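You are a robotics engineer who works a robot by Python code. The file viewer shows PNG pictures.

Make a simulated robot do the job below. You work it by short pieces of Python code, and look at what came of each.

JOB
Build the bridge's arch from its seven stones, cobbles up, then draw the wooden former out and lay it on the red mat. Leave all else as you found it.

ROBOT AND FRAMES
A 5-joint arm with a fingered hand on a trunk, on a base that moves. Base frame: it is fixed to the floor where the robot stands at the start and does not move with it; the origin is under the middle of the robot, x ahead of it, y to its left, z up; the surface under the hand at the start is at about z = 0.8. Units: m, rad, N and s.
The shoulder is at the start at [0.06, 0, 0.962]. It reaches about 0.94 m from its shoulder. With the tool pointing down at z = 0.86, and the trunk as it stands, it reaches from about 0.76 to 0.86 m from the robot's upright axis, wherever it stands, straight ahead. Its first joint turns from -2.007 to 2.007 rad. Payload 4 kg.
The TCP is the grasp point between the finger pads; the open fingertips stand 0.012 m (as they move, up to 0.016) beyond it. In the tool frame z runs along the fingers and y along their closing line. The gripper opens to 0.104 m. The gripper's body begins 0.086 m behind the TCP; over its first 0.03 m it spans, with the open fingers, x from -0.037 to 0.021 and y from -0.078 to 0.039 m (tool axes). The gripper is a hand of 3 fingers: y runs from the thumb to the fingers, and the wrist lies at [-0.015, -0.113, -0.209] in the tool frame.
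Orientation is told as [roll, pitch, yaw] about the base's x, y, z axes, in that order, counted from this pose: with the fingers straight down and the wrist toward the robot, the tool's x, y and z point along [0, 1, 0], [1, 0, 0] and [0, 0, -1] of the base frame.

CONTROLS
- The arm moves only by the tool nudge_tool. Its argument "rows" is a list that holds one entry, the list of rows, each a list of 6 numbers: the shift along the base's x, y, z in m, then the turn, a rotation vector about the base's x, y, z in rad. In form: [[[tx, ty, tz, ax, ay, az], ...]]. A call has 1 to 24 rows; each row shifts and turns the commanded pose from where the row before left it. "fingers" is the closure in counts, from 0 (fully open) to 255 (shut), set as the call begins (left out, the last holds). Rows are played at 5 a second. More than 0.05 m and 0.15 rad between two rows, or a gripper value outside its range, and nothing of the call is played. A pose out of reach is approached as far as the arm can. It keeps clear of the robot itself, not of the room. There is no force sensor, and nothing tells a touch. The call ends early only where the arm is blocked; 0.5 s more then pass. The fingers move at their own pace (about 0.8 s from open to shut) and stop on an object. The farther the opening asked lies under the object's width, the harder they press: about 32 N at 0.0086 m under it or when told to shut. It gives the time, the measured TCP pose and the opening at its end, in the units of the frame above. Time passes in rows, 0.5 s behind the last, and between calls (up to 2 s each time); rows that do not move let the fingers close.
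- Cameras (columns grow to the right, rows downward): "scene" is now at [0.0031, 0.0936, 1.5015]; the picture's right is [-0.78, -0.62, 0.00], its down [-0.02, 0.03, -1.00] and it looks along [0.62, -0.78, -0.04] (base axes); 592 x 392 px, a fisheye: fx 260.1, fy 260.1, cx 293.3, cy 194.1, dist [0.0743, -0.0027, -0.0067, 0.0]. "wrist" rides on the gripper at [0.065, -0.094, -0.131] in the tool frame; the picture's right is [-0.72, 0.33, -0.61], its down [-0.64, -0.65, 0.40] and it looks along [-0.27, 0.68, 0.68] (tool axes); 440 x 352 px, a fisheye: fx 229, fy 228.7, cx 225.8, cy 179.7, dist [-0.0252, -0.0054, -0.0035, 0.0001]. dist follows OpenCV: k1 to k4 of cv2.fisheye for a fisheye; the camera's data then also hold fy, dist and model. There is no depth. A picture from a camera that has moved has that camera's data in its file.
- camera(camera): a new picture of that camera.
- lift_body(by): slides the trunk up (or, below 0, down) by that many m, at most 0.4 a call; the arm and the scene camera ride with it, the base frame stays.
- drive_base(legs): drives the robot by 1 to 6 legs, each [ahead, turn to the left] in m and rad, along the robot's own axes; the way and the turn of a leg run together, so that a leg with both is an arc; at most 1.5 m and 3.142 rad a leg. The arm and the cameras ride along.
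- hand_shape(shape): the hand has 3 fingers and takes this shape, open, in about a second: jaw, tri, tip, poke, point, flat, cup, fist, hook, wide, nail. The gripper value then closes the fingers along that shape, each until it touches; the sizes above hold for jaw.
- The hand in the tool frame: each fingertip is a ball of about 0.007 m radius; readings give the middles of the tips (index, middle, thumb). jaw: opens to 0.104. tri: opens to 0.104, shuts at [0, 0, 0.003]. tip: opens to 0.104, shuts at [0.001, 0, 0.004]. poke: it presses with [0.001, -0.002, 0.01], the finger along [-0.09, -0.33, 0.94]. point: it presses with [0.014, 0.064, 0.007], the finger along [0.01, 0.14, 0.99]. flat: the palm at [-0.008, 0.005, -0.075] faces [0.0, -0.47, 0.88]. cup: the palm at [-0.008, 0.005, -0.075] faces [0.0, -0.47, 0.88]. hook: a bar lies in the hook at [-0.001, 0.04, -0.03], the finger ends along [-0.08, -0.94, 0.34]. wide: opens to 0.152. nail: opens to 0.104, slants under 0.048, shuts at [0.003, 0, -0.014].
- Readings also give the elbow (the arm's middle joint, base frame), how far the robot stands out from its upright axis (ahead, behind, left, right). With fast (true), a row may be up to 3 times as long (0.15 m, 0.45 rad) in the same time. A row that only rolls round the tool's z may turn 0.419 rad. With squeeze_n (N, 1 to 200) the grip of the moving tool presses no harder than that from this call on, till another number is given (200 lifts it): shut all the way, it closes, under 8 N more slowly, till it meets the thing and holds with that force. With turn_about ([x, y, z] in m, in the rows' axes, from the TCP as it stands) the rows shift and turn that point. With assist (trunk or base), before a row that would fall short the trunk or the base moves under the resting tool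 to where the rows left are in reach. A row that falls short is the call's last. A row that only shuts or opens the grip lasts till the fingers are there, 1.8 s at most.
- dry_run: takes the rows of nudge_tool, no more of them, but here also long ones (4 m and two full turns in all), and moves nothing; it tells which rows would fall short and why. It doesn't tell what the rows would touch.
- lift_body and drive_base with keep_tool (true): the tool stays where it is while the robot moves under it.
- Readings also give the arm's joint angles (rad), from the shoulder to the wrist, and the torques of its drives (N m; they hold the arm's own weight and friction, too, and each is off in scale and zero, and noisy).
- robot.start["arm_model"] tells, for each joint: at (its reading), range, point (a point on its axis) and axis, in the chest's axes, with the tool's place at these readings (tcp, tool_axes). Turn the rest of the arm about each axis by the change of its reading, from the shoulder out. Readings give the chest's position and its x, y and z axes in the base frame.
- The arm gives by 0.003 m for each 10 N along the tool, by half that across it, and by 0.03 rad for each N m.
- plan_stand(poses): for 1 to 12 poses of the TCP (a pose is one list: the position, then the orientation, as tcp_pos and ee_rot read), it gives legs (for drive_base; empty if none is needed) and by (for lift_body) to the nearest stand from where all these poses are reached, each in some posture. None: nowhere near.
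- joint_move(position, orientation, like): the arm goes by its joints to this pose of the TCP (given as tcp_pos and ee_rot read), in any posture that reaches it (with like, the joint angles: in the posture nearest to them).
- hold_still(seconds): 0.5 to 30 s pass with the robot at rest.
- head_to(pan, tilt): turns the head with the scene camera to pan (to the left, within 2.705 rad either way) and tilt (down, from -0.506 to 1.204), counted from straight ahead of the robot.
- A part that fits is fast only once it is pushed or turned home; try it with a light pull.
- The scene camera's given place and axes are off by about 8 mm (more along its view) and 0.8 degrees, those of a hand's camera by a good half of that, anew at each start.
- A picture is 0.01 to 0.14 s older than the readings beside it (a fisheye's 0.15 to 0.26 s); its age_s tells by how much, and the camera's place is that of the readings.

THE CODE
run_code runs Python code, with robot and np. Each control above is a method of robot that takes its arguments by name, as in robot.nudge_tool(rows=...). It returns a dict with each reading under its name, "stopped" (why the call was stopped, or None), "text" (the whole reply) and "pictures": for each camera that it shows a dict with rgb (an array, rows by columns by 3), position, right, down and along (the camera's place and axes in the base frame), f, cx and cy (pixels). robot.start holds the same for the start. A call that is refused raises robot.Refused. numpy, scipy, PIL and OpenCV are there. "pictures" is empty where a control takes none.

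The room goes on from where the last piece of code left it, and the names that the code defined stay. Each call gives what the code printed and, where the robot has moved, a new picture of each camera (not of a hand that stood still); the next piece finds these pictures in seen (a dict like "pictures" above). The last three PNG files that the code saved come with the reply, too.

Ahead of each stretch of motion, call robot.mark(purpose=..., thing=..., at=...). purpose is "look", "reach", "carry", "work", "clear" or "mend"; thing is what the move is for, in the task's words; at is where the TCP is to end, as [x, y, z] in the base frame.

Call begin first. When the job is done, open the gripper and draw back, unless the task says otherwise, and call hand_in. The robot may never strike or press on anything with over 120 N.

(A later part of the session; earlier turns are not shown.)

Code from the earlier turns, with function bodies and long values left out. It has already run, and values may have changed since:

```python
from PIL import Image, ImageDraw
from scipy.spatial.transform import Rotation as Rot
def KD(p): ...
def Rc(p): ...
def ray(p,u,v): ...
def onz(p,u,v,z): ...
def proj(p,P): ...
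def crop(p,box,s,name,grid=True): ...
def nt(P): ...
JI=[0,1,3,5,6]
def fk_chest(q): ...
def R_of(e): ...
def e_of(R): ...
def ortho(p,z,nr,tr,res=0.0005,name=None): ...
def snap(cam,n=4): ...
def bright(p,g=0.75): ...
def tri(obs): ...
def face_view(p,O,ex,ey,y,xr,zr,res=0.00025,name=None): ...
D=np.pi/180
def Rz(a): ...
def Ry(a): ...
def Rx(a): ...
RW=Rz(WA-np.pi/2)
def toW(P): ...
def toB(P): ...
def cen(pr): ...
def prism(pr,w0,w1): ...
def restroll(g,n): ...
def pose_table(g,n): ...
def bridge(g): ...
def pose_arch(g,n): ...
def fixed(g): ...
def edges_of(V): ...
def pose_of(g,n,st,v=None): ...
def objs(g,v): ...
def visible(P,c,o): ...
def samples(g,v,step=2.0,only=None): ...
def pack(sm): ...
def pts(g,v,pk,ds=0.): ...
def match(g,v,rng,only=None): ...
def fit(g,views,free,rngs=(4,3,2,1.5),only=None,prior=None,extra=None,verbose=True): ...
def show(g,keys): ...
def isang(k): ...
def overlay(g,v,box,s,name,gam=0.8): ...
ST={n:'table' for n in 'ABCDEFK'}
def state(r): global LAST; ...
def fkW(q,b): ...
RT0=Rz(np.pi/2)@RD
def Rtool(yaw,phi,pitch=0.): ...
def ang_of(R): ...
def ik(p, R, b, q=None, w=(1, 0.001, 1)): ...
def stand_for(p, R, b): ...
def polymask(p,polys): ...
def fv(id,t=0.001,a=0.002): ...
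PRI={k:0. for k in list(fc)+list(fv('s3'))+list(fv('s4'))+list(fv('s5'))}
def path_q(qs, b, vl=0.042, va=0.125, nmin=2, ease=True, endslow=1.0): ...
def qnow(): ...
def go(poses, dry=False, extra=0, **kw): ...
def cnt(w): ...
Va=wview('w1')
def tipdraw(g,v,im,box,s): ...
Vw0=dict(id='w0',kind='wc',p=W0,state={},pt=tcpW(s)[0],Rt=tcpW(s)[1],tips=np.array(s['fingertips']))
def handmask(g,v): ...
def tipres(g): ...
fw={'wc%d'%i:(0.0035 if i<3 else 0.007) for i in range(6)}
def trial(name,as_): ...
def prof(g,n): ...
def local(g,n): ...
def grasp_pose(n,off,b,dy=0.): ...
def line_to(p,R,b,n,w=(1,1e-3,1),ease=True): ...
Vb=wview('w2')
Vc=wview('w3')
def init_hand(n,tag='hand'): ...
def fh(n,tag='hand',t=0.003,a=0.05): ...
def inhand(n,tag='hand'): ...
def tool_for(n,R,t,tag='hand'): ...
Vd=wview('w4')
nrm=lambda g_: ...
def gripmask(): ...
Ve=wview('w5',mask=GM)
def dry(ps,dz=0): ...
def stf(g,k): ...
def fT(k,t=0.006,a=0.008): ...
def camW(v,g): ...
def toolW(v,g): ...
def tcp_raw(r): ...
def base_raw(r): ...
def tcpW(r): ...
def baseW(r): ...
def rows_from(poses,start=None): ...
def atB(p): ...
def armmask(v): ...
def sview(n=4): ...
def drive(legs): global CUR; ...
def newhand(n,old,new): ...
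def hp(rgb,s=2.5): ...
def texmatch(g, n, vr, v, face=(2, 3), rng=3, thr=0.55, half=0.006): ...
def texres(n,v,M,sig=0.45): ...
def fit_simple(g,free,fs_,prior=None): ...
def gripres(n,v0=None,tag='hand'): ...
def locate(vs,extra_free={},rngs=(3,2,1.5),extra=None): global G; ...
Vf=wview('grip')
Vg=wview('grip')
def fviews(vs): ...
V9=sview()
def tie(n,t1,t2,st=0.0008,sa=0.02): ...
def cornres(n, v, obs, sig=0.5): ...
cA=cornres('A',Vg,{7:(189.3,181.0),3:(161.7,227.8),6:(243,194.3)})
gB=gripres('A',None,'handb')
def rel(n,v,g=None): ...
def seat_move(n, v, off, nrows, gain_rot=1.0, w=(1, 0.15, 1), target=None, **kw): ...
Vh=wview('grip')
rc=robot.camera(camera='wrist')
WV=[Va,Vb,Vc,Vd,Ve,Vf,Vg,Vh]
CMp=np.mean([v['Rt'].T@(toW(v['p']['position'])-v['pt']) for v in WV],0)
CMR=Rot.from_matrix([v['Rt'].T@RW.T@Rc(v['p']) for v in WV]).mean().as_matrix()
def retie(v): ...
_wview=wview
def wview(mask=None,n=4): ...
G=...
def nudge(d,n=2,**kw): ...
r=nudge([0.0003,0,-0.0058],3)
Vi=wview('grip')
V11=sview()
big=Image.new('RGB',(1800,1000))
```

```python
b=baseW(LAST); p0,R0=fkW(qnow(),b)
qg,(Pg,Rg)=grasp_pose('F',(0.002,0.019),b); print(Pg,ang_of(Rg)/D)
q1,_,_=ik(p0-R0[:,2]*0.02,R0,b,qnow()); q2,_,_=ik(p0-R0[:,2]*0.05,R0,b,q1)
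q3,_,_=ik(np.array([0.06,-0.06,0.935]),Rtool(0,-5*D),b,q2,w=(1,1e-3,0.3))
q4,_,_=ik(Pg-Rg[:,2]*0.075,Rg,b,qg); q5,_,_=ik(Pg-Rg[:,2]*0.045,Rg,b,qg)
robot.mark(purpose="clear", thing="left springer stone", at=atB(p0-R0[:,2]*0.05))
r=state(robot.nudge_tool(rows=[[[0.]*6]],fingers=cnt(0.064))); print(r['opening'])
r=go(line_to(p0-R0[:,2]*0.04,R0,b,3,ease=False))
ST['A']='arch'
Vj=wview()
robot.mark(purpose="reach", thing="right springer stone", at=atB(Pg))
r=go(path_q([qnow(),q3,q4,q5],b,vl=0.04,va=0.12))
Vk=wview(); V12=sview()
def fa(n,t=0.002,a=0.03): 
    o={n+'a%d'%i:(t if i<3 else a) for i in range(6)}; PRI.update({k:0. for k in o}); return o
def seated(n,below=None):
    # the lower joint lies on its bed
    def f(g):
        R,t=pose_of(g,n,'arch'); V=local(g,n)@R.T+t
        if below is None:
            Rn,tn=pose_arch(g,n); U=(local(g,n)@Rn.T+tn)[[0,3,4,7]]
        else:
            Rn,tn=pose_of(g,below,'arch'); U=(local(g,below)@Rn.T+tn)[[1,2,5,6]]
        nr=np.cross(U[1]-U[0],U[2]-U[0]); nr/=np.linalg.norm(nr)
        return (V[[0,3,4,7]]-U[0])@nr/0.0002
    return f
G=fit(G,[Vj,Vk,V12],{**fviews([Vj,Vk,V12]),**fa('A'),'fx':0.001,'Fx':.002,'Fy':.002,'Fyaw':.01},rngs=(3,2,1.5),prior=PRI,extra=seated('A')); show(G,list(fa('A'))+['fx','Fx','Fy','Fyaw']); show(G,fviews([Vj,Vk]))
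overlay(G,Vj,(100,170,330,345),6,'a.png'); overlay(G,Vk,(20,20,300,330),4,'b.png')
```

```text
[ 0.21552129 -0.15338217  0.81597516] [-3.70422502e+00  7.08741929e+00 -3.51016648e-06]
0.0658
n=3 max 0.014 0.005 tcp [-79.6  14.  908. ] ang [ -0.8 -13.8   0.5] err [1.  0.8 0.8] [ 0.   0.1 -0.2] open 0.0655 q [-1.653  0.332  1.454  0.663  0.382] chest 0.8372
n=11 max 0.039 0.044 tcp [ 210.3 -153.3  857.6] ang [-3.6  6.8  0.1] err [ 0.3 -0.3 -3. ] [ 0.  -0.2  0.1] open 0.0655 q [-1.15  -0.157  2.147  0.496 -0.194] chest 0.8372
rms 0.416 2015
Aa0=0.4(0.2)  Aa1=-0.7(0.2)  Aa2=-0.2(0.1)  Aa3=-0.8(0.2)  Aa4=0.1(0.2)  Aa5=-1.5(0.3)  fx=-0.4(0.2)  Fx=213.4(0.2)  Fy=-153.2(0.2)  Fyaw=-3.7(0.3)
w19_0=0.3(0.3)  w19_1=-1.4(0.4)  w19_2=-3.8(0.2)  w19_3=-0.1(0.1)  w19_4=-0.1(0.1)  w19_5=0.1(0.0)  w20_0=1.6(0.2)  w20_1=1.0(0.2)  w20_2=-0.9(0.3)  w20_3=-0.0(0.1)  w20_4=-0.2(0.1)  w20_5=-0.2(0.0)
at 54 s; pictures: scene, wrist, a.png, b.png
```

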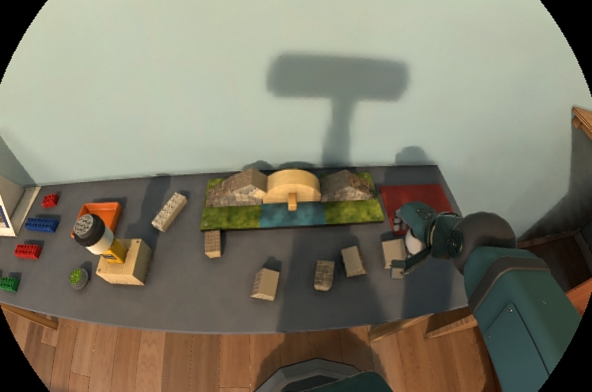

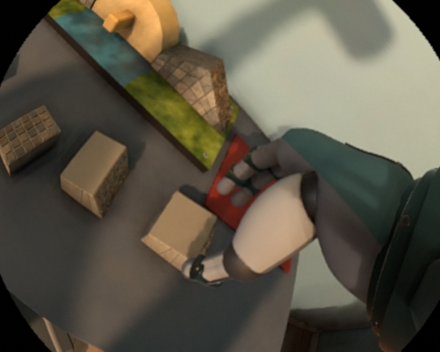

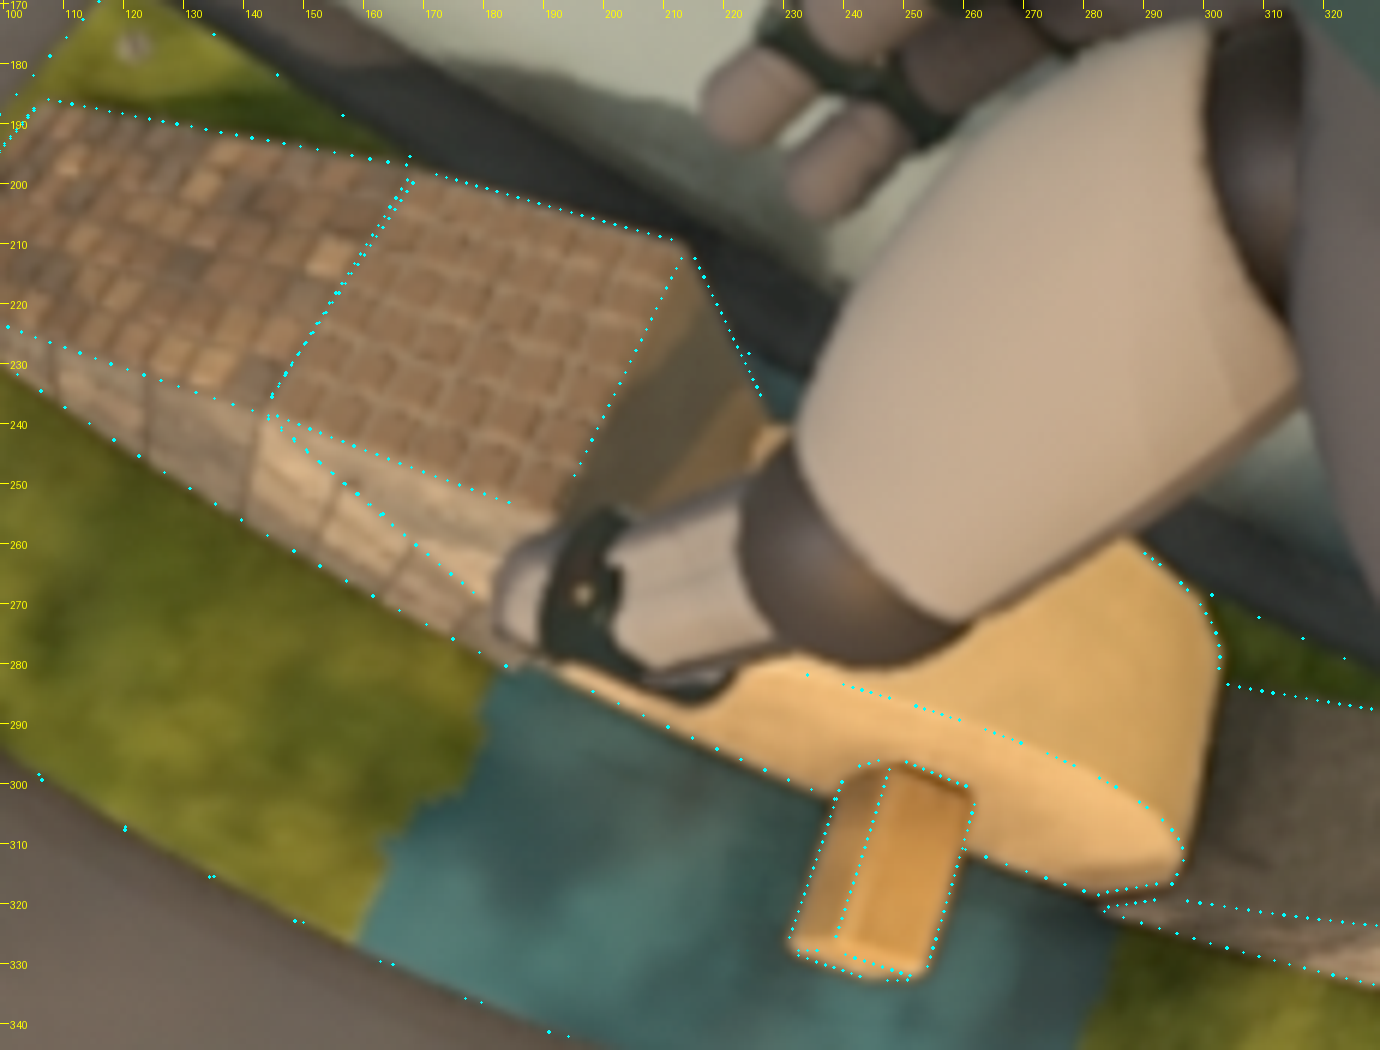

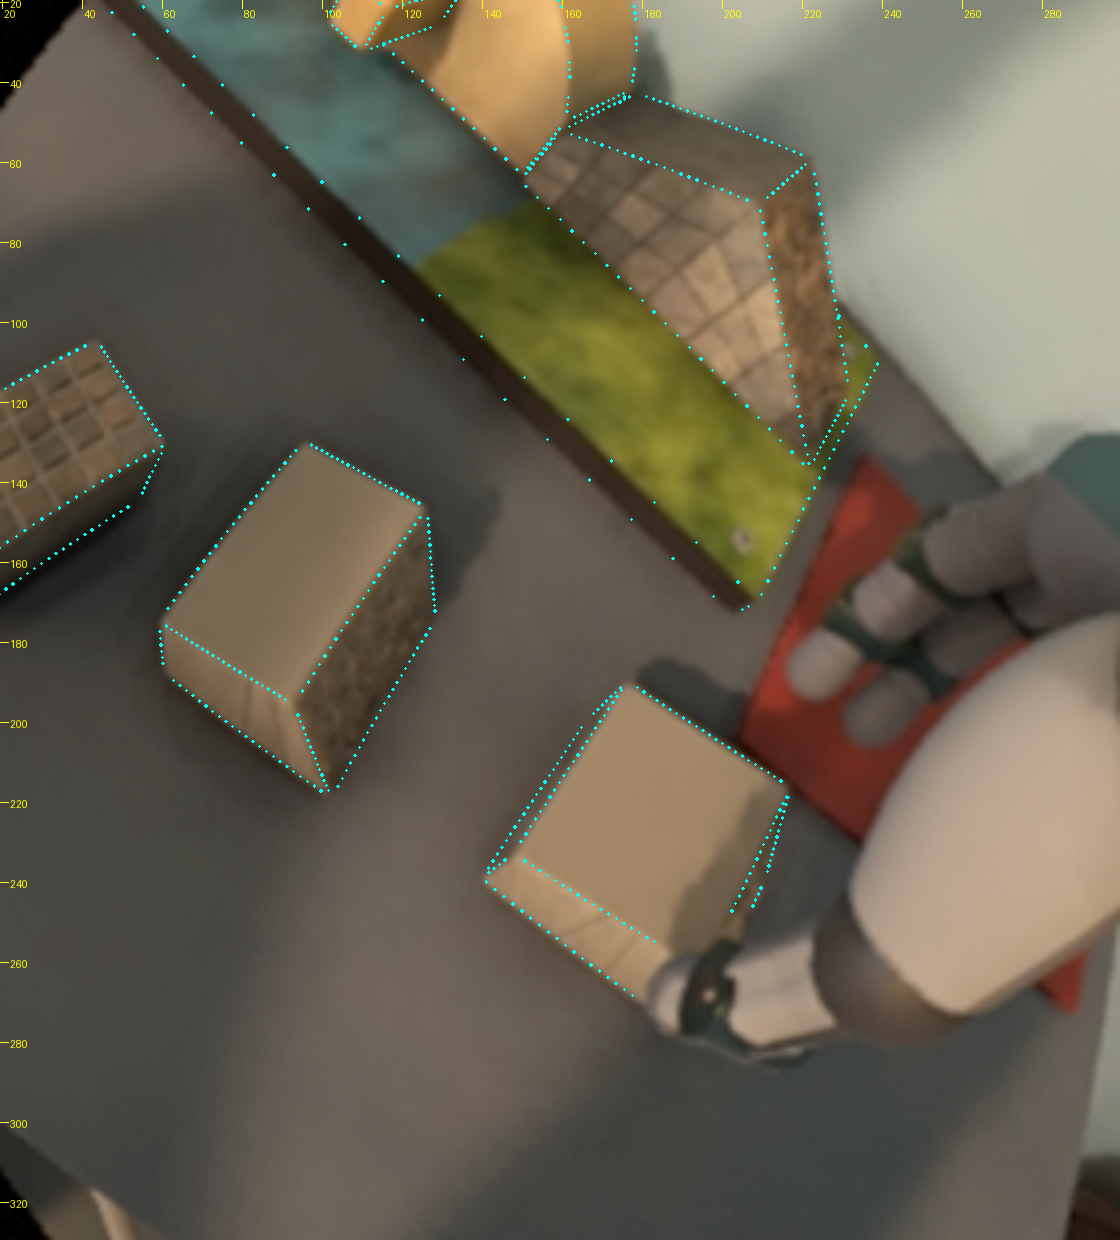

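```python
def arc_to(p,R,b,dh):
    # one arc with turn dh whose end reaches the full pose
    def end(L):
        ch=L*np.sinc(dh/2/np.pi); hm=b[2]+dh/2
        return b+np.array([ch*np.cos(hm),ch*np.sin(hm),dh,0])
    L=0.
    for _ in range(8):
        d,bb,q,e,rv=stand_for(p,R,end(L)); L+=d*0.9
    bb=end(L); q,e,rv=ik(p,R,bb); return L,bb,q,e,rv
b=baseW(LAST); Rn,tn=pose_arch(G,'F')
for dh in (-0.45,-0.55,-0.65):
    L,bb,q,e,rv=arc_to(tn,Rtool(G['byaw'],33.5*D),b,dh); print(dh,round(L,3),bb.round(3),q[JI].round(2),round(e,4),(rv/D).round(1))
    q,(P_,R_)=grasp_pose('C',(0,0.018),bb); print('   C pick',ang_of(R_)/D,q[JI].round(2))
```

```text
-0.45 -0.503 [-0.433 -0.585 -0.243  0.837] [-1.19  0.77  0.95  0.58 -0.83] 0.0 [ 0. -0.  0.]
   C pick [-1.23552493e+01  2.10520649e+01 -7.26214214e-06] [-1.15  0.08  2.05  0.28 -0.57]
-0.55 -0.492 [-0.419 -0.561 -0.343  0.837] [-1.29  0.68  1.11  0.51 -0.83] 0.0 [ 0. -0.  0.]
   C pick [-1.23552494e+01  2.11405351e+01 -7.35403620e-06] [-1.25  0.02  2.12  0.27 -0.57]
-0.65 -0.481 [-0.404 -0.538 -0.443  0.837] [-1.39  0.6   1.23  0.47 -0.83] 0.0 [ 0. -0.  0.]
   C pick [-1.23552494e+01  2.12308635e+01 -7.41987753e-06] [-1.35 -0.04  2.19  0.26 -0.57]
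at 54 s; pictures: none, as the robot has not moved
```

```python
_snap=snap
def snap(cam,n=4):
    for _ in range(2): robot.camera(camera=cam)
    return _snap(cam,n)
def pick(n,v,off,name,nrows=4,sq=14,lift=0.075,liftv=(0,0)):
    b=baseW(LAST); qg,(Pg,Rg)=grasp_pose(n,off,b); Rt,pt=toolW(v,G); p0,R0=tcpW(LAST)
    robot.mark(purpose="reach", thing=name, at=atB(Pg))
    go(line_to(p0+(Pg-pt),Rg,b,nrows),fingers=cnt(0.058))
    r=state(robot.nudge_tool(rows=[[[0.]*6]],fingers=255,squeeze_n=sq)); print('open',r['opening'],r['fingertips'])
    v1=wview('grip')
    R,t=pose_table(G,n); Rt,pt=toolW(v1,G); d=np.r_[Rt.T@(t-pt),Rot.from_matrix((Rt@RT0.T).T@R).as_rotvec()]
    for i in range(6): G[n+'hand%d'%i]=d[i]
    ST[n]='hand'; v1['state'][n]='hand'; show(G,fh(n))
    if not 0.038<r['opening']<0.052: print('GRIP?'); return v1,None
    pp,_=tool_for(n,*pose_arch(G,n)); robot.mark(purpose="carry", thing=name, at=atB(pp))
    p0,R0=fkW(qnow(),b); go(line_to(p0+[liftv[0],liftv[1],lift],R0,b,5))
    return v1,wview('grip')
Vk=wview(); G=fit(G,[Vk],fviews([Vk]),rngs=(2,1.5),prior=PRI,only=['F','E']); show(G,fviews([Vk]))
Vl,Vm=pick('F',Vk,(0.002,0.019),"right springer stone")
gF=gripres('F',Vl)
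G=fit(G,[Vl,Vm],{**fh('F',t=0.002,a=0.03),**fviews([Vl,Vm])},rngs=(3,2,1.5),prior=PRI,extra=gF); show(G,fh('F')); show(G,fviews([Vl,Vm]))
big=Image.new('RGB',(1800,1080)); box=(155,170,255,290)
big.paste(overlay(G,Vl,box,9,'a.png',0.7),(0,0)); big.paste(overlay(G,Vm,box,9,'a.png',0.7),(900,0)); big.save('a.png')
```

```text
rms 0.336 288
w22_0=-0.0(0.5)  w22_1=0.7(0.4)  w22_2=-1.9(0.4)  w22_3=0.1(0.1)  w22_4=-0.0(0.1)  w22_5=0.1(0.1)
n=4 max 0.013 0.003 tcp [ 214.6 -155.2  817.6] ang [-3.9  7.  -0.1] err [-2.1 -0.7  1.1] [-0.1  0.3 -0.2] open 0.0584 q [-1.138 -0.108  2.22   0.375 -0.204] chest 0.8372
open 0.0436 [[0.0063, 0.0279, 0.0045], [-0.0113, 0.028, 0.0039], [-0.0007, -0.0318, 0.0028]]
Fhand0=3.1(0.0)  Fhand1=-0.0(0.0)  Fhand2=7.2(0.0)  Fhand3=0.0(0.0)  Fhand4=33.5(0.0)  Fhand5=0.2(0.0)
n=5 max 0.018 0.001 tcp [ 215.7 -152.3  894.8] ang [-3.4  7.3 -0.1] err [0.6 1.8 1.4] [ 0.  -0.2  0.3] open 0.0436 q [-1.14  -0.178  2.059  0.607 -0.209] chest 0.8372
rms 0.42 1313
Fhand0=4.7(0.1)  Fhand1=-0.0(0.2)  Fhand2=5.4(0.3)  Fhand3=-0.1(0.3)  Fhand4=33.3(0.3)  Fhand5=0.3(0.2)
w23_0=1.4(0.2)  w23_1=-0.2(0.1)  w23_2=-1.3(0.2)  w23_3=-0.2(0.1)  w23_4=-0.1(0.1)  w23_5=-0.2(0.0)  w24_0=1.8(0.3)  w24_1=-0.9(0.2)  w24_2=-1.4(0.3)  w24_3=0.0(0.1)  w24_4=-0.2(0.1)  w24_5=-0.1(0.0)
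at 58 s; pictures: scene, wrist, a.png
```

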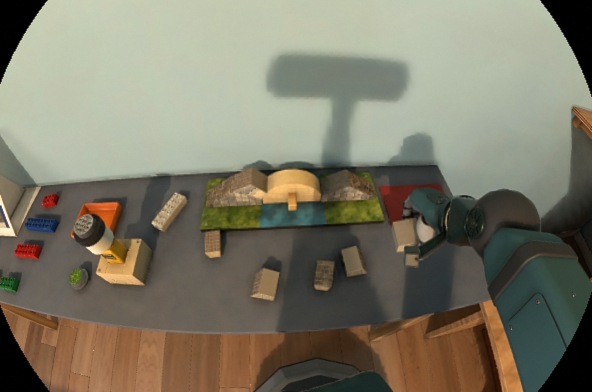

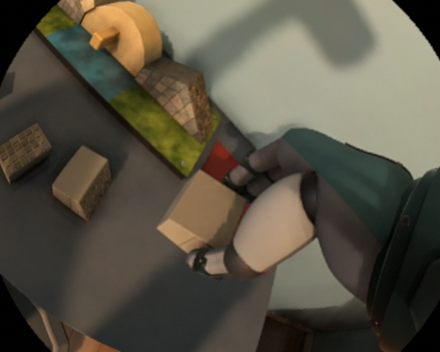

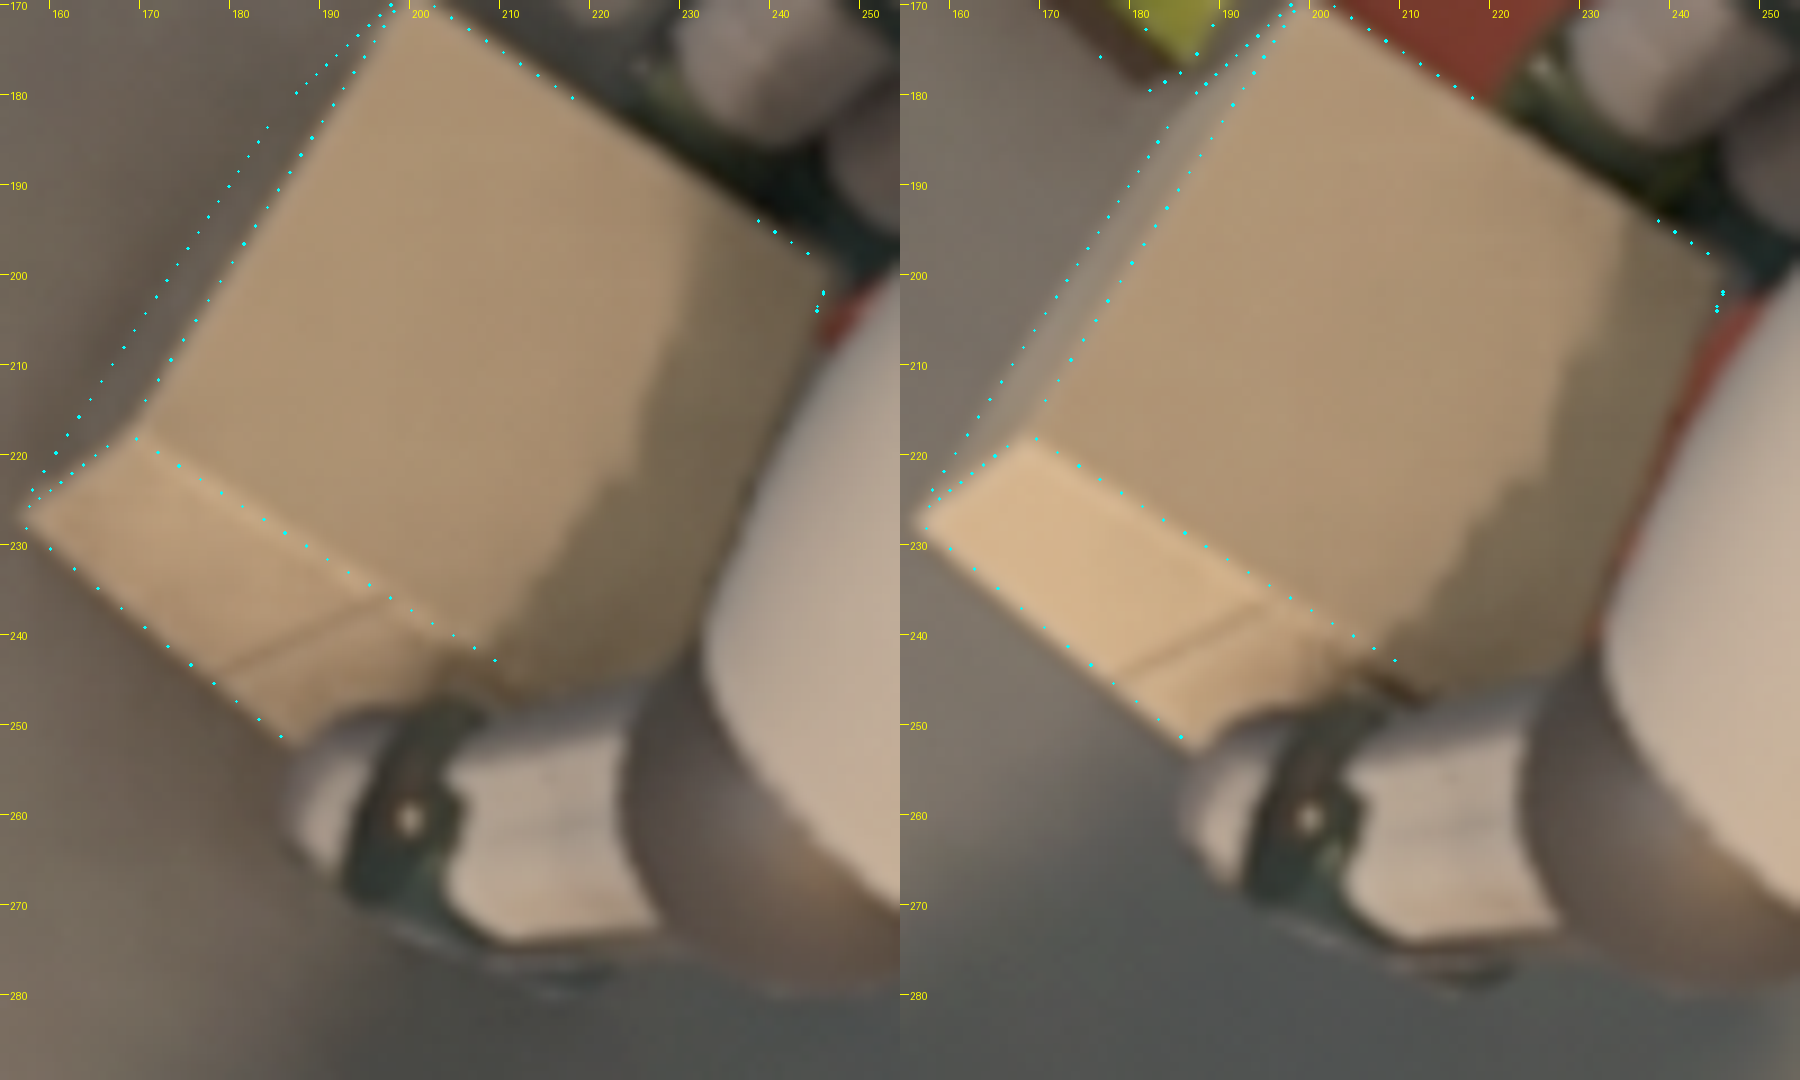

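```python
newhand('F','hand','handb'); Vm['state']['F']='handb'; tF=tie('F','hand','handb')
G=fit(G,[Vm],fh('F','handb',0.001,0.02),rngs=(1.5,1.2),only=['F'],extra=tF); show(G,fh('F','handb'))
pp,Rpp=tool_for('F',*pose_arch(G,'F'),'handb'); print(pp,ang_of(Rpp)/D)
b=baseW(LAST); L,bb,q,e,rv=arc_to(pp,Rpp,b,-0.5); print(L,bb,q,e,rv)
robot.mark(purpose="carry", thing="right springer stone", at=atB(pp))
r=drive([[L,-0.5]])
Vn=wview('grip'); V13=sview(); locate([Vn,V13],rngs=(5,3,2,1.5))
b=baseW(LAST); qp,e,rv=ik(pp,Rpp,b); print(b,qp,e,rv/D)
overlay(G,V13,(200,100,500,330),5,'a.png')
```

```text
rms 0.257 118
Fhandb0=4.8(0.1)  Fhandb1=-0.3(0.3)  Fhandb2=5.3(0.4)  Fhandb3=-0.7(0.4)  Fhandb4=32.7(0.4)  Fhandb5=0.2(0.3)
[0.08901473 0.01716217 0.8643768 ] [ 0.046443   32.68219813  0.83514208]
-0.480442408276075 [-0.40919406 -0.57363376 -0.29334615  0.8372    ] [-1.25707046  0.68300117  0.          1.07661808  0.          0.53805524
 -0.80838922] 9.52688140963175e-13 [ 6.42205097e-10 -5.08145983e-04  3.45253323e-10]
stand 4 [-0.4102 -0.5742 -0.2903  0.8365] None open 0.0436
rms 0.377 1163
T4x=-0.0(0.9)  T4y=1.8(0.8)  T4yaw=0.1(0.1)
[-0.40758848 -0.57471752 -0.28737009  0.8365    ] [-1.25336833  0.68252265  0.          1.07458938  0.          0.54233456
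 -0.80502753] 4.785689143665328e-12 [-1.84691037e-07  1.46965032e-01 -9.96041950e-08]
at 61 s; pictures: scene, wrist, a.png
```

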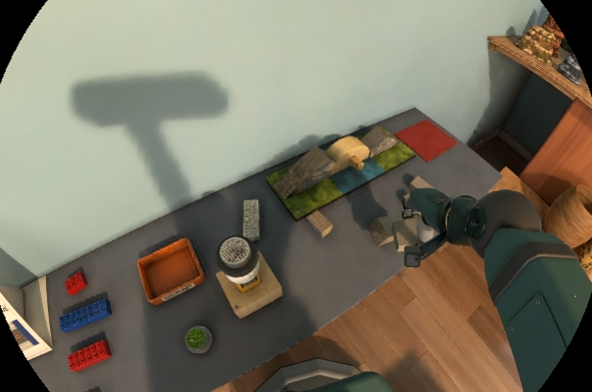

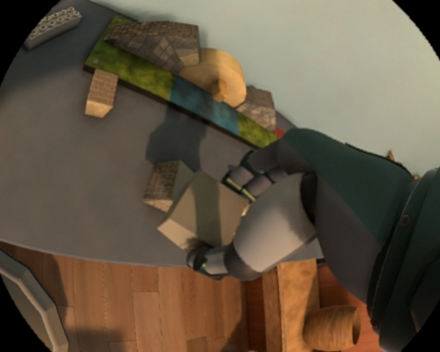

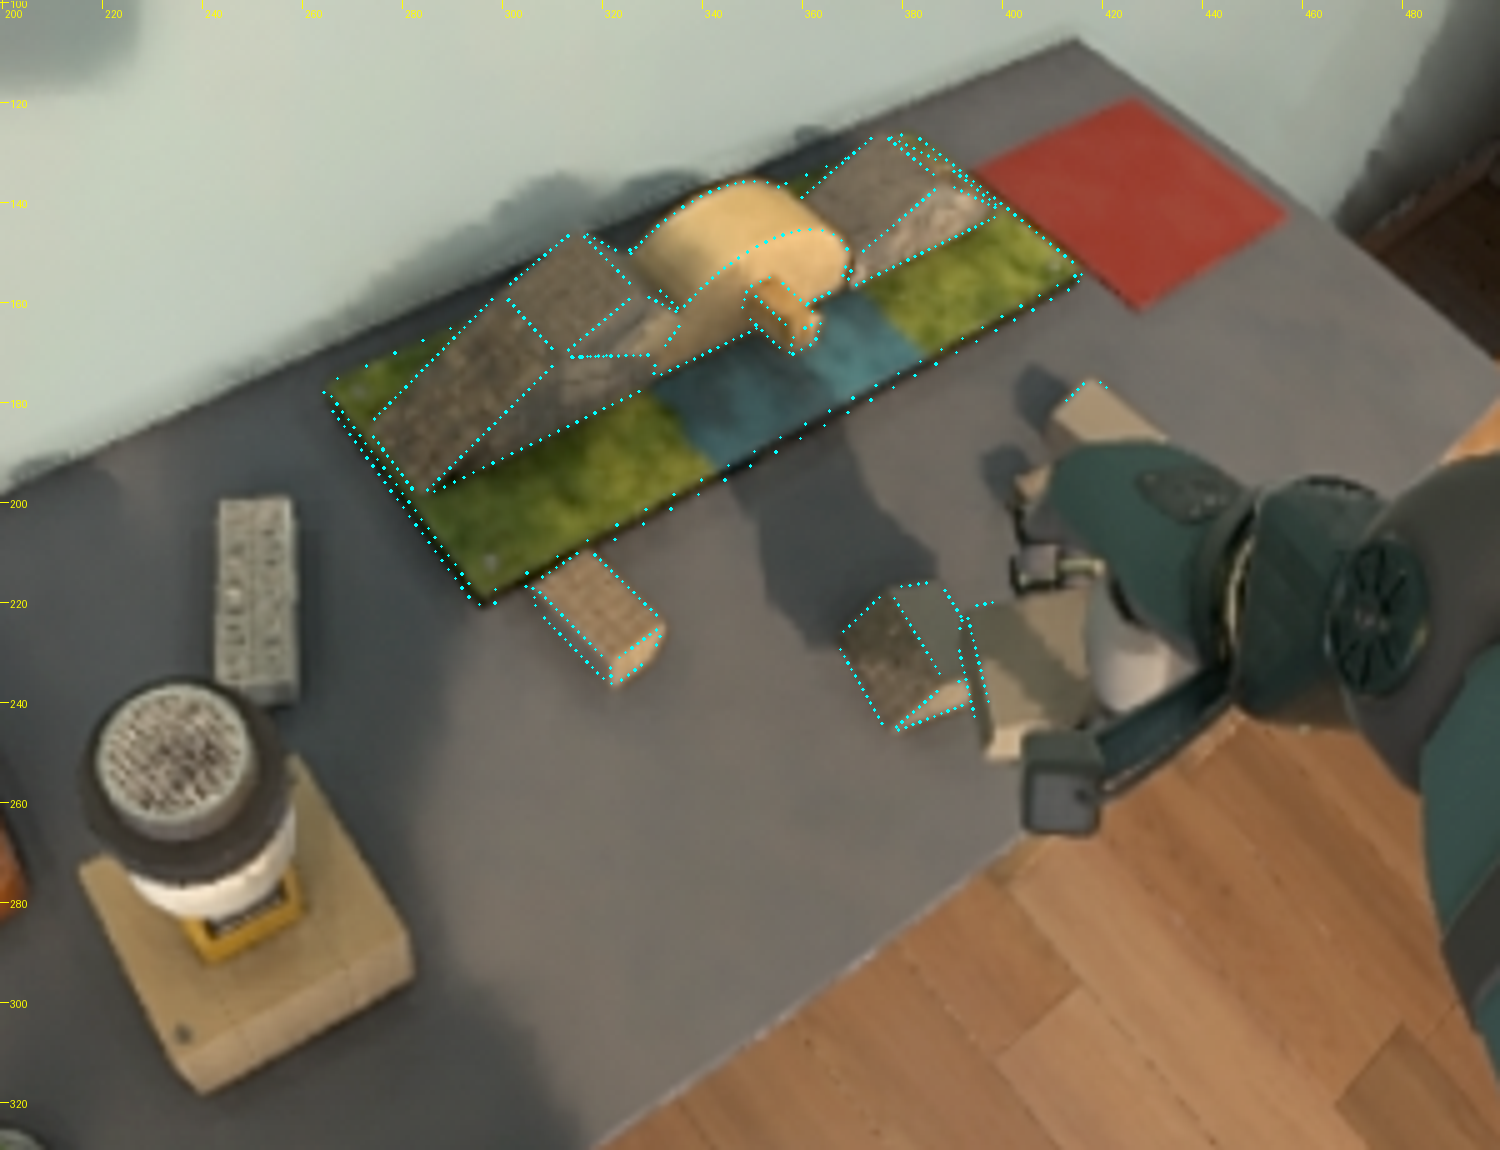

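```python
def carry_to(n,name,hover,mids,high=0.05):
    b=baseW(LAST); pp,Rpp=tool_for(n,*pose_of(G,n,'arch'),ST[n]); qp,e,rv=ik(pp,Rpp,b); print('left over',(rv/D).round(1),qp[JI].round(2))
    qh,_,_=ik(pp+hover,Rpp,b,qp); qh2,_,_=ik(pp+np.array(hover)*[1,0,0]+[0,-0.006,high],Rpp,b,qp); q0_=qnow(); qs=[q0_]
    for P,f_ in mids:
        qg_=q0_*(1-f_)+qh2*f_; q_,_,_=ik(np.array(P),fkW(qg_,b)[1],b,qg_,w=(1,1,1)); qs.append(q_)
    ps=path_q(qs+[qh2,qh],b,vl=0.036,va=0.11); txt=dry(ps+[fkW(qp,b)]); print(txt)
    if 'every row' not in txt: return None
    robot.mark(purpose="carry", thing=name, at=atB(pp)); return go(ps)
FIX=['aL','aR','former','board','handle']
def measure(n,scene=True,rngs=(3,2,1.5),refit=True):
    global G
    v=wview('grip'); vs=[v]+([sview()] if scene else [])
    others=[k for k,s_ in ST.items() if s_ and k!=n]
    G=fit(G,vs,fviews(vs),rngs=rngs,prior=PRI,only=FIX+others); show(G,fv(v['id']))
    if refit:
        tag=ST[n]; G=fit(G,[v],fh(n,tag,0.0005,0.008),rngs=(1.2,1.2),only=[n]); show(G,fh(n,tag))
    rel(n,v); return vs
def pair(v,box,s,name='a.png',gam=0.8):
    w,h=(box[2]-box[0])*s,(box[3]-box[1])*s; big=Image.new('RGB',(2*w+10,h))
    big.paste(overlay(G,v,box,s,name,gam),(0,0)); big.paste(crop(bright(v['p'],gam),box,s,name),(w+10,0)); big.save(name)
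r=carry_to('F',"right springer stone",[0.002,0,0.02],[((0.03,-0.10,0.925),0.6)])
Vo,V14=measure('F')
pair(Vo,(130,150,280,330),6); pair(V14,(335,110,415,175),11,'b.png')
```

```text
left over [-0.   0.1 -0. ] [-1.25  0.68  1.07  0.54 -0.81]
every row is in reach
n=12 max 0.033 0.081 tcp [ 92.1  16.6 884.5] ang [ 0.1 32.9  0.9] err [ 1.1 -0.6  0.1] [ 0.  -0.2  0.1] open 0.0433 q [-1.253  0.674  1.033  0.588 -0.812] chest 0.8365
rms 0.412 820
w27_0=-0.9(0.2)  w27_1=-1.9(0.2)  w27_2=-1.7(0.2)  w27_3=0.1(0.1)  w27_4=-0.0(0.1)  w27_5=-0.1(0.0)
rms 0.386 118
Fhandb0=5.4(0.1)  Fhandb1=-0.3(0.2)  Fhandb2=5.4(0.4)  Fhandb3=-0.7(0.3)  Fhandb4=32.4(0.3)  Fhandb5=-0.6(0.3)
F off seat mm [ 0.5 -1.4 18.2] deg [ 0.2 -0.5 -0.8]
at 65 s; pictures: scene, wrist, a.png, b.png
```

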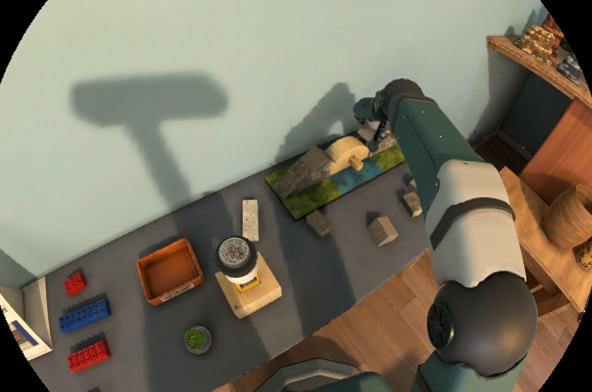

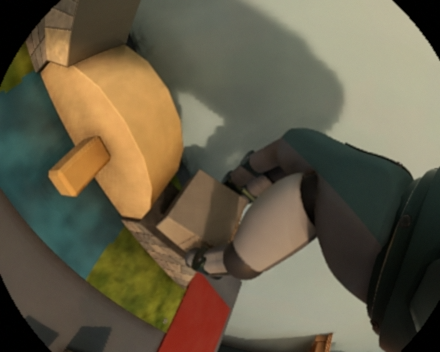

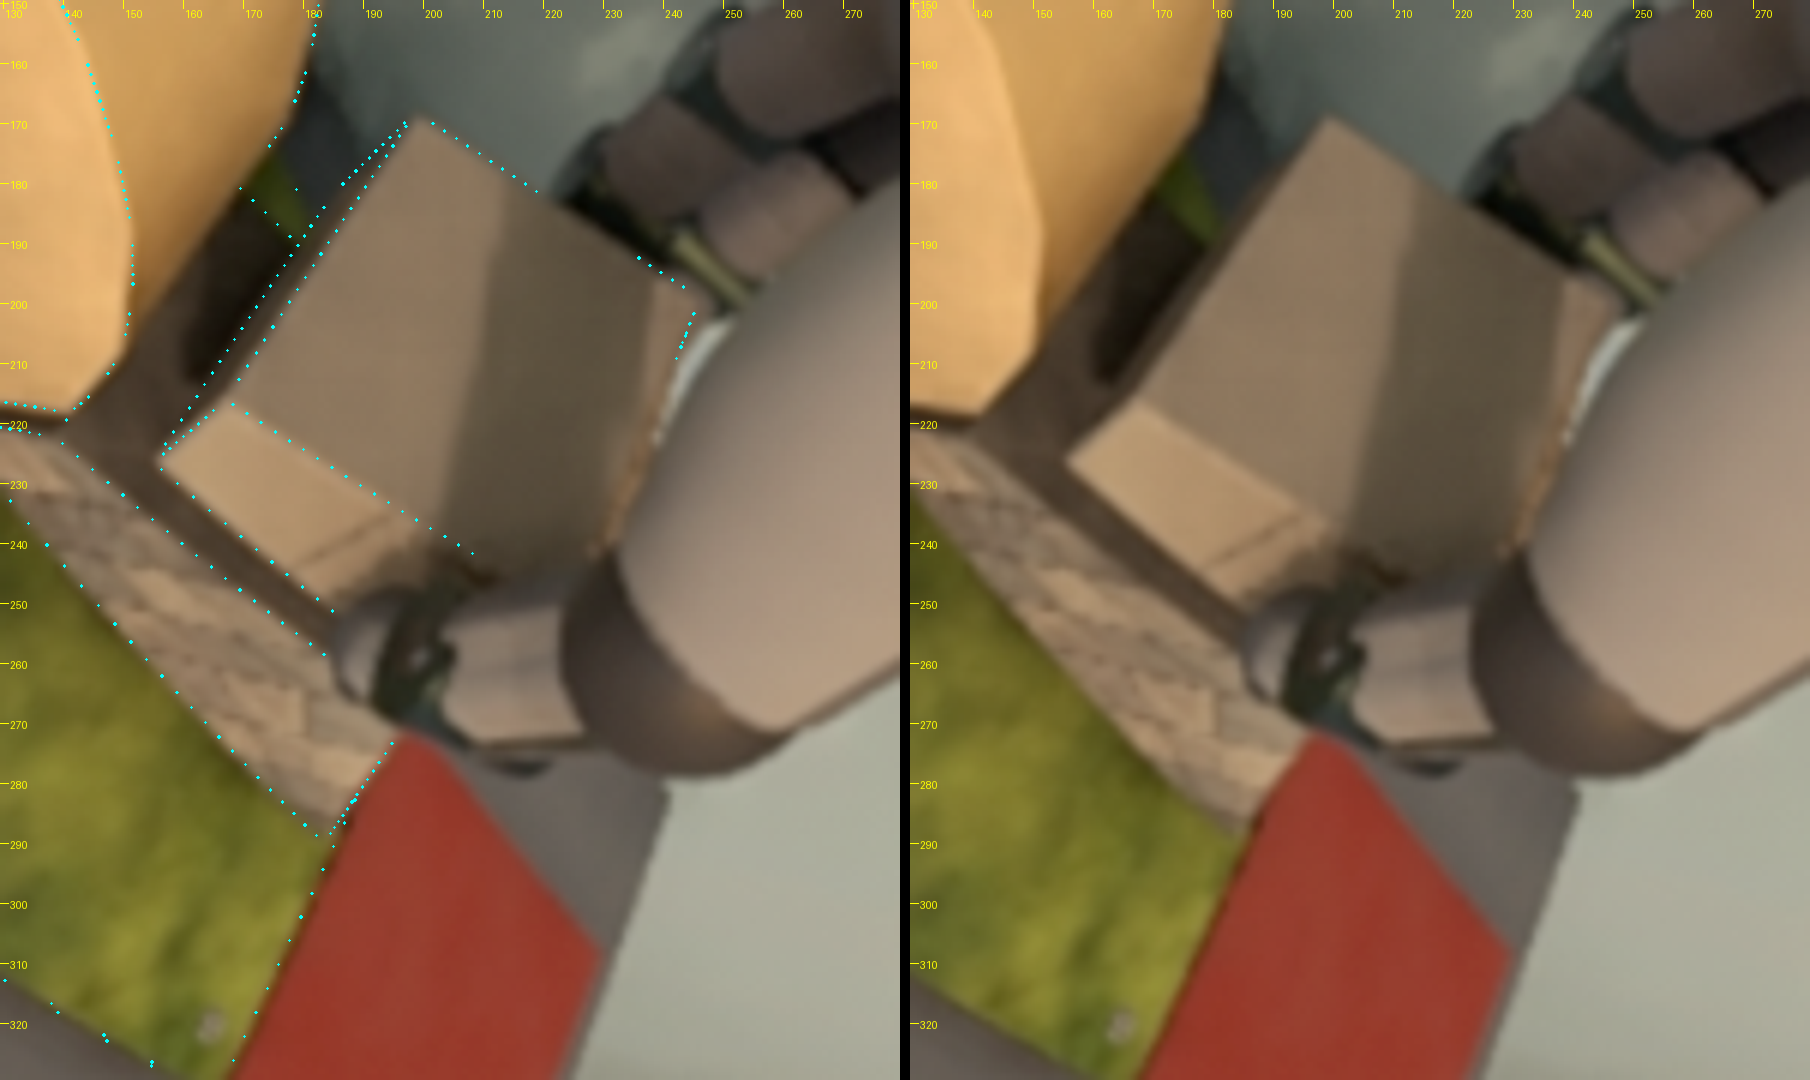

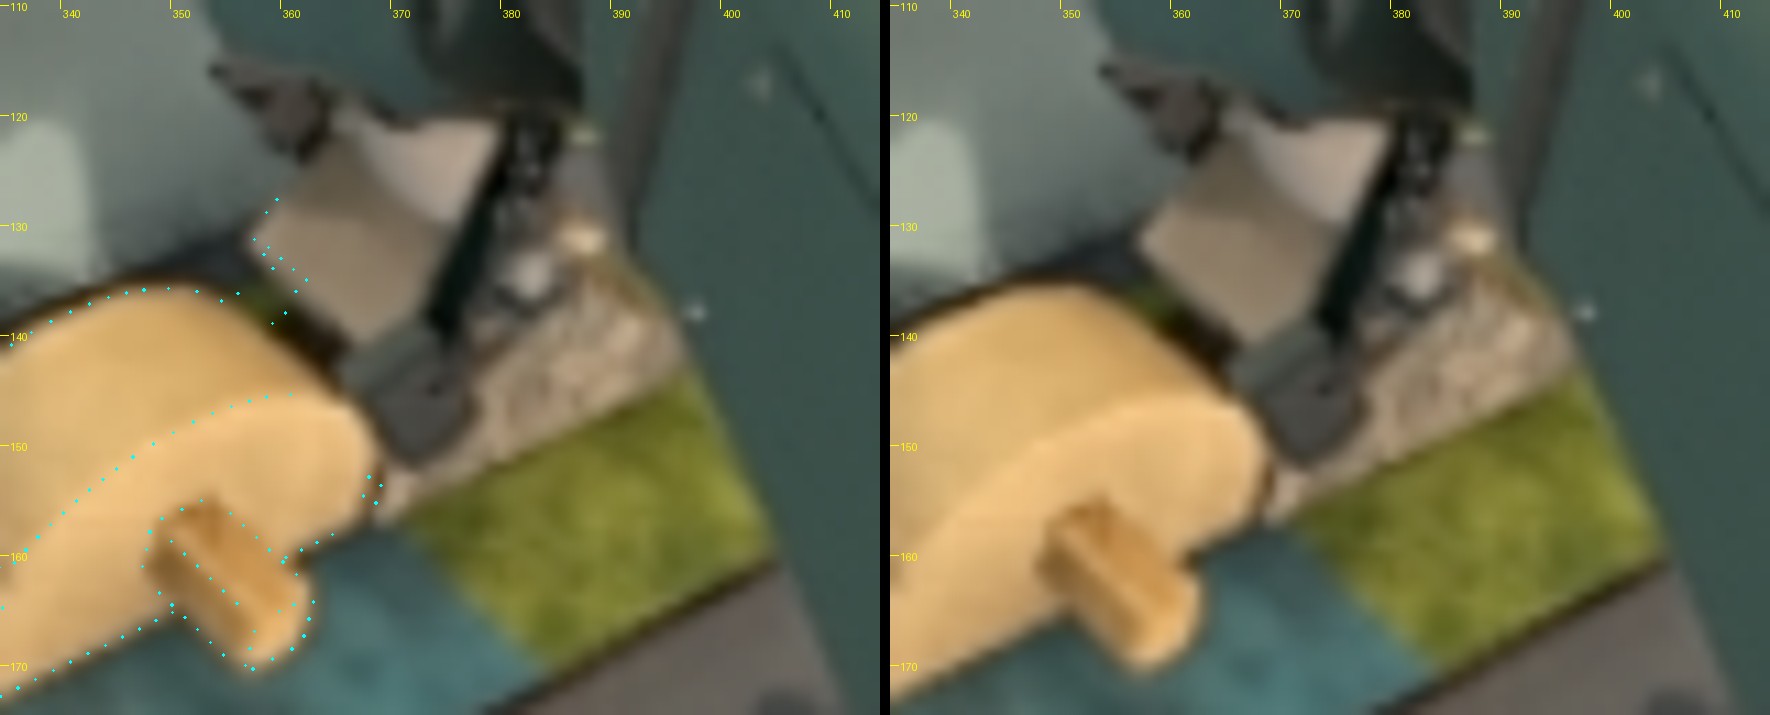

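```python
r=seat_move('F',Vo,[0.0005,0,0.003],3)
Vp,=measure('F',scene=False)
pair(Vp,(130,150,260,300),7)
```

```text
move [ -0.1   1.4 -15.2] left over deg [ 0.  -1.3  0. ]
n=3 max 0.007 0.009 tcp [ 90.7  18.3 869.1] ang [ 1.  33.2  0.4] err [-1.3  0.2 -0.2] [-0.2  0.4 -0.1] open 0.0428 q [-1.257  0.684  1.061  0.553 -0.824] chest 0.8365
rms 0.474 473
w29_0=-1.4(0.1)  w29_1=-0.5(0.2)  w29_2=-0.8(0.1)  w29_3=0.1(0.1)  w29_4=0.0(0.1)  w29_5=-0.0(0.0)
rms 0.353 119
Fhandb0=5.3(0.1)  Fhandb1=-0.3(0.2)  Fhandb2=5.6(0.4)  Fhandb3=-0.5(0.3)  Fhandb4=31.8(0.3)  Fhandb5=-0.8(0.3)
F off seat mm [0.1 0.7 3.2] deg [ 0.2 -1.5 -0.4]
at 66 s; pictures: scene, wrist, a.png
```

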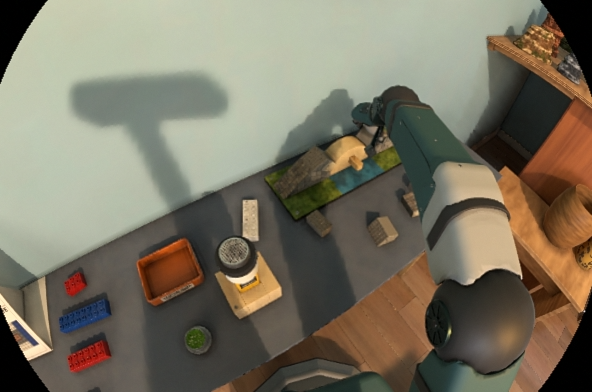

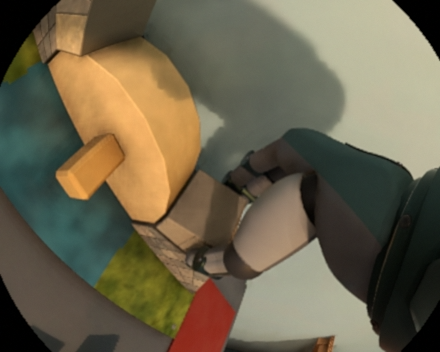

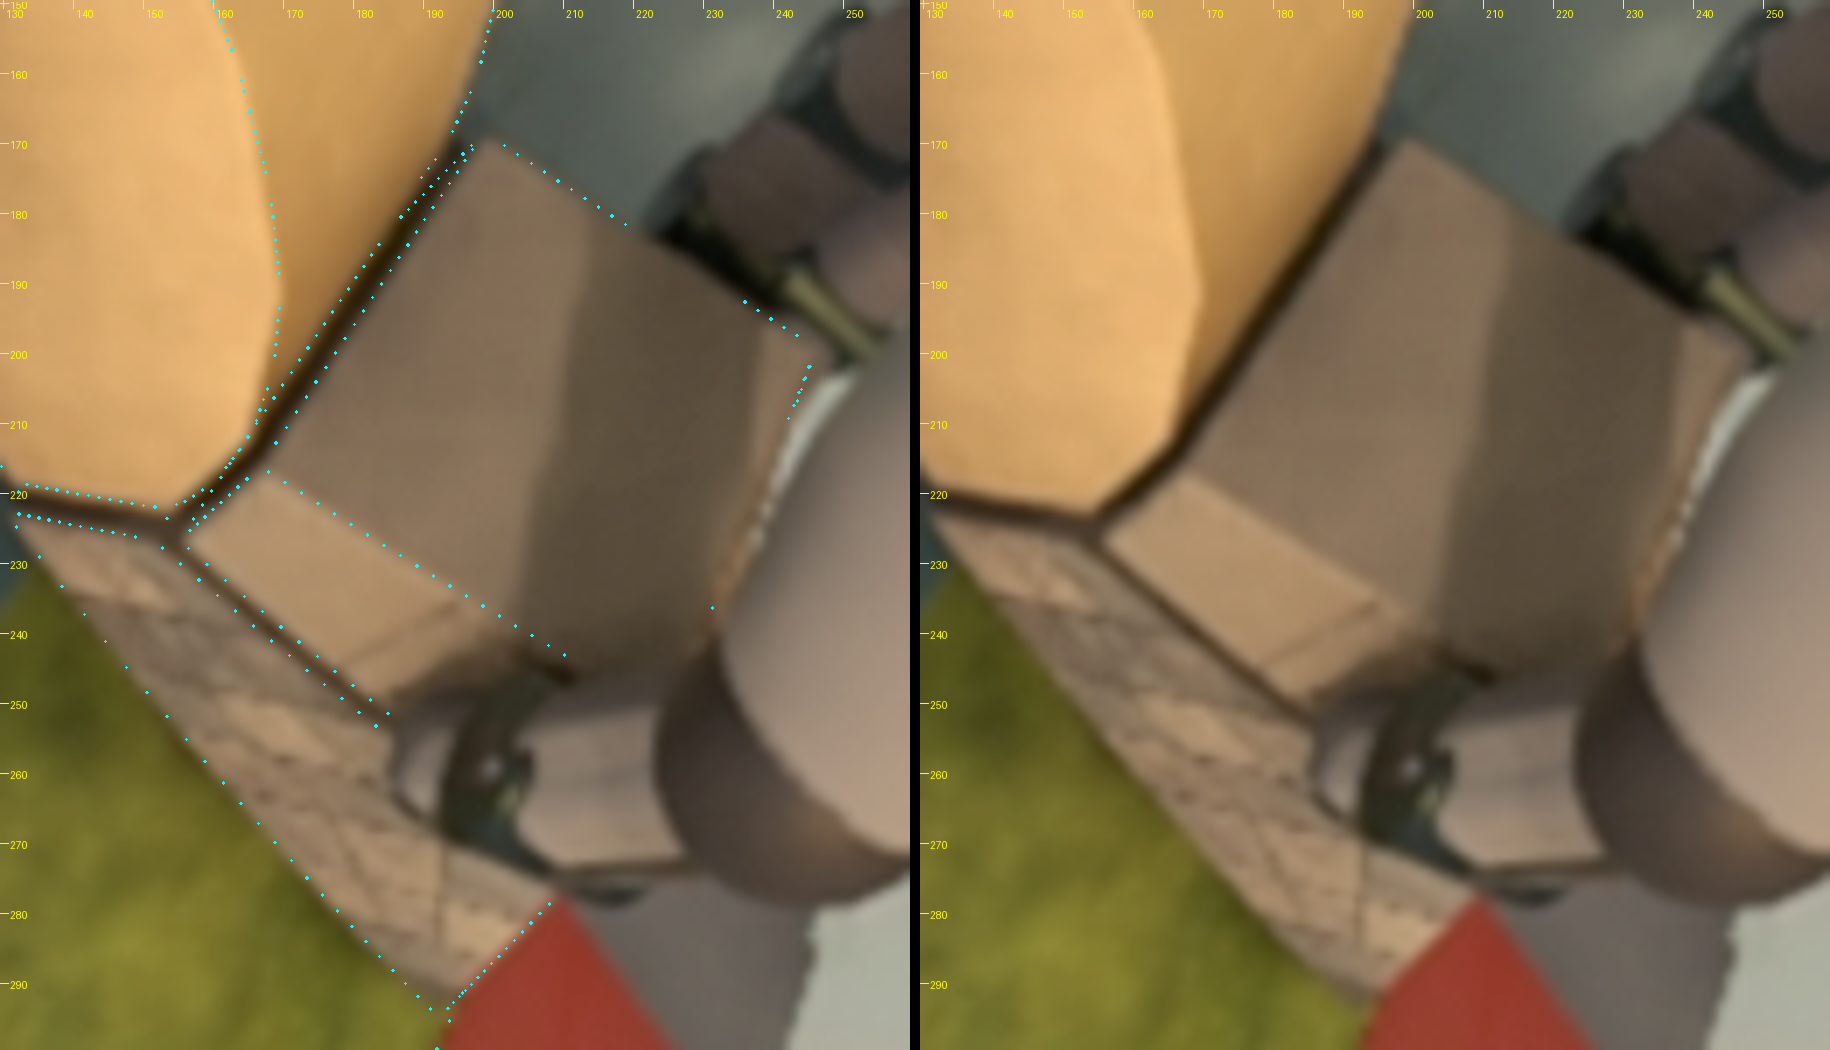

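```python
r=nudge([-0.0002,-0.0005,-0.0042],2)
Vq,=measure('F',scene=False,rngs=(2,1.5))
pair(Vq,(130,150,260,300),7)
```

```text
n=2 max 0.002 0.000 tcp [ 89.4  17.5 865. ] ang [ 0.8 33.3  0.7] err [-1.  -0.3  0.1] [ 0.2 -0.1 -0. ] open 0.0428 q [-1.257  0.679  1.079  0.539 -0.822] chest 0.8366
rms 0.463 476
w30_0=1.1(0.1)  w30_1=-1.0(0.2)  w30_2=-1.1(0.2)  w30_3=-0.0(0.1)  w30_4=0.1(0.1)  w30_5=-0.0(0.0)
rms 0.313 87
Fhandb0=5.5(0.2)  Fhandb1=-0.1(0.3)  Fhandb2=5.7(0.4)  Fhandb3=-0.4(0.3)  Fhandb4=31.6(0.4)  Fhandb5=-0.4(0.3)
F off seat mm [-0.5  0.2  0.1] deg [ 0.2 -1.5  0. ]
at 67 s; pictures: scene, wrist, a.png
```

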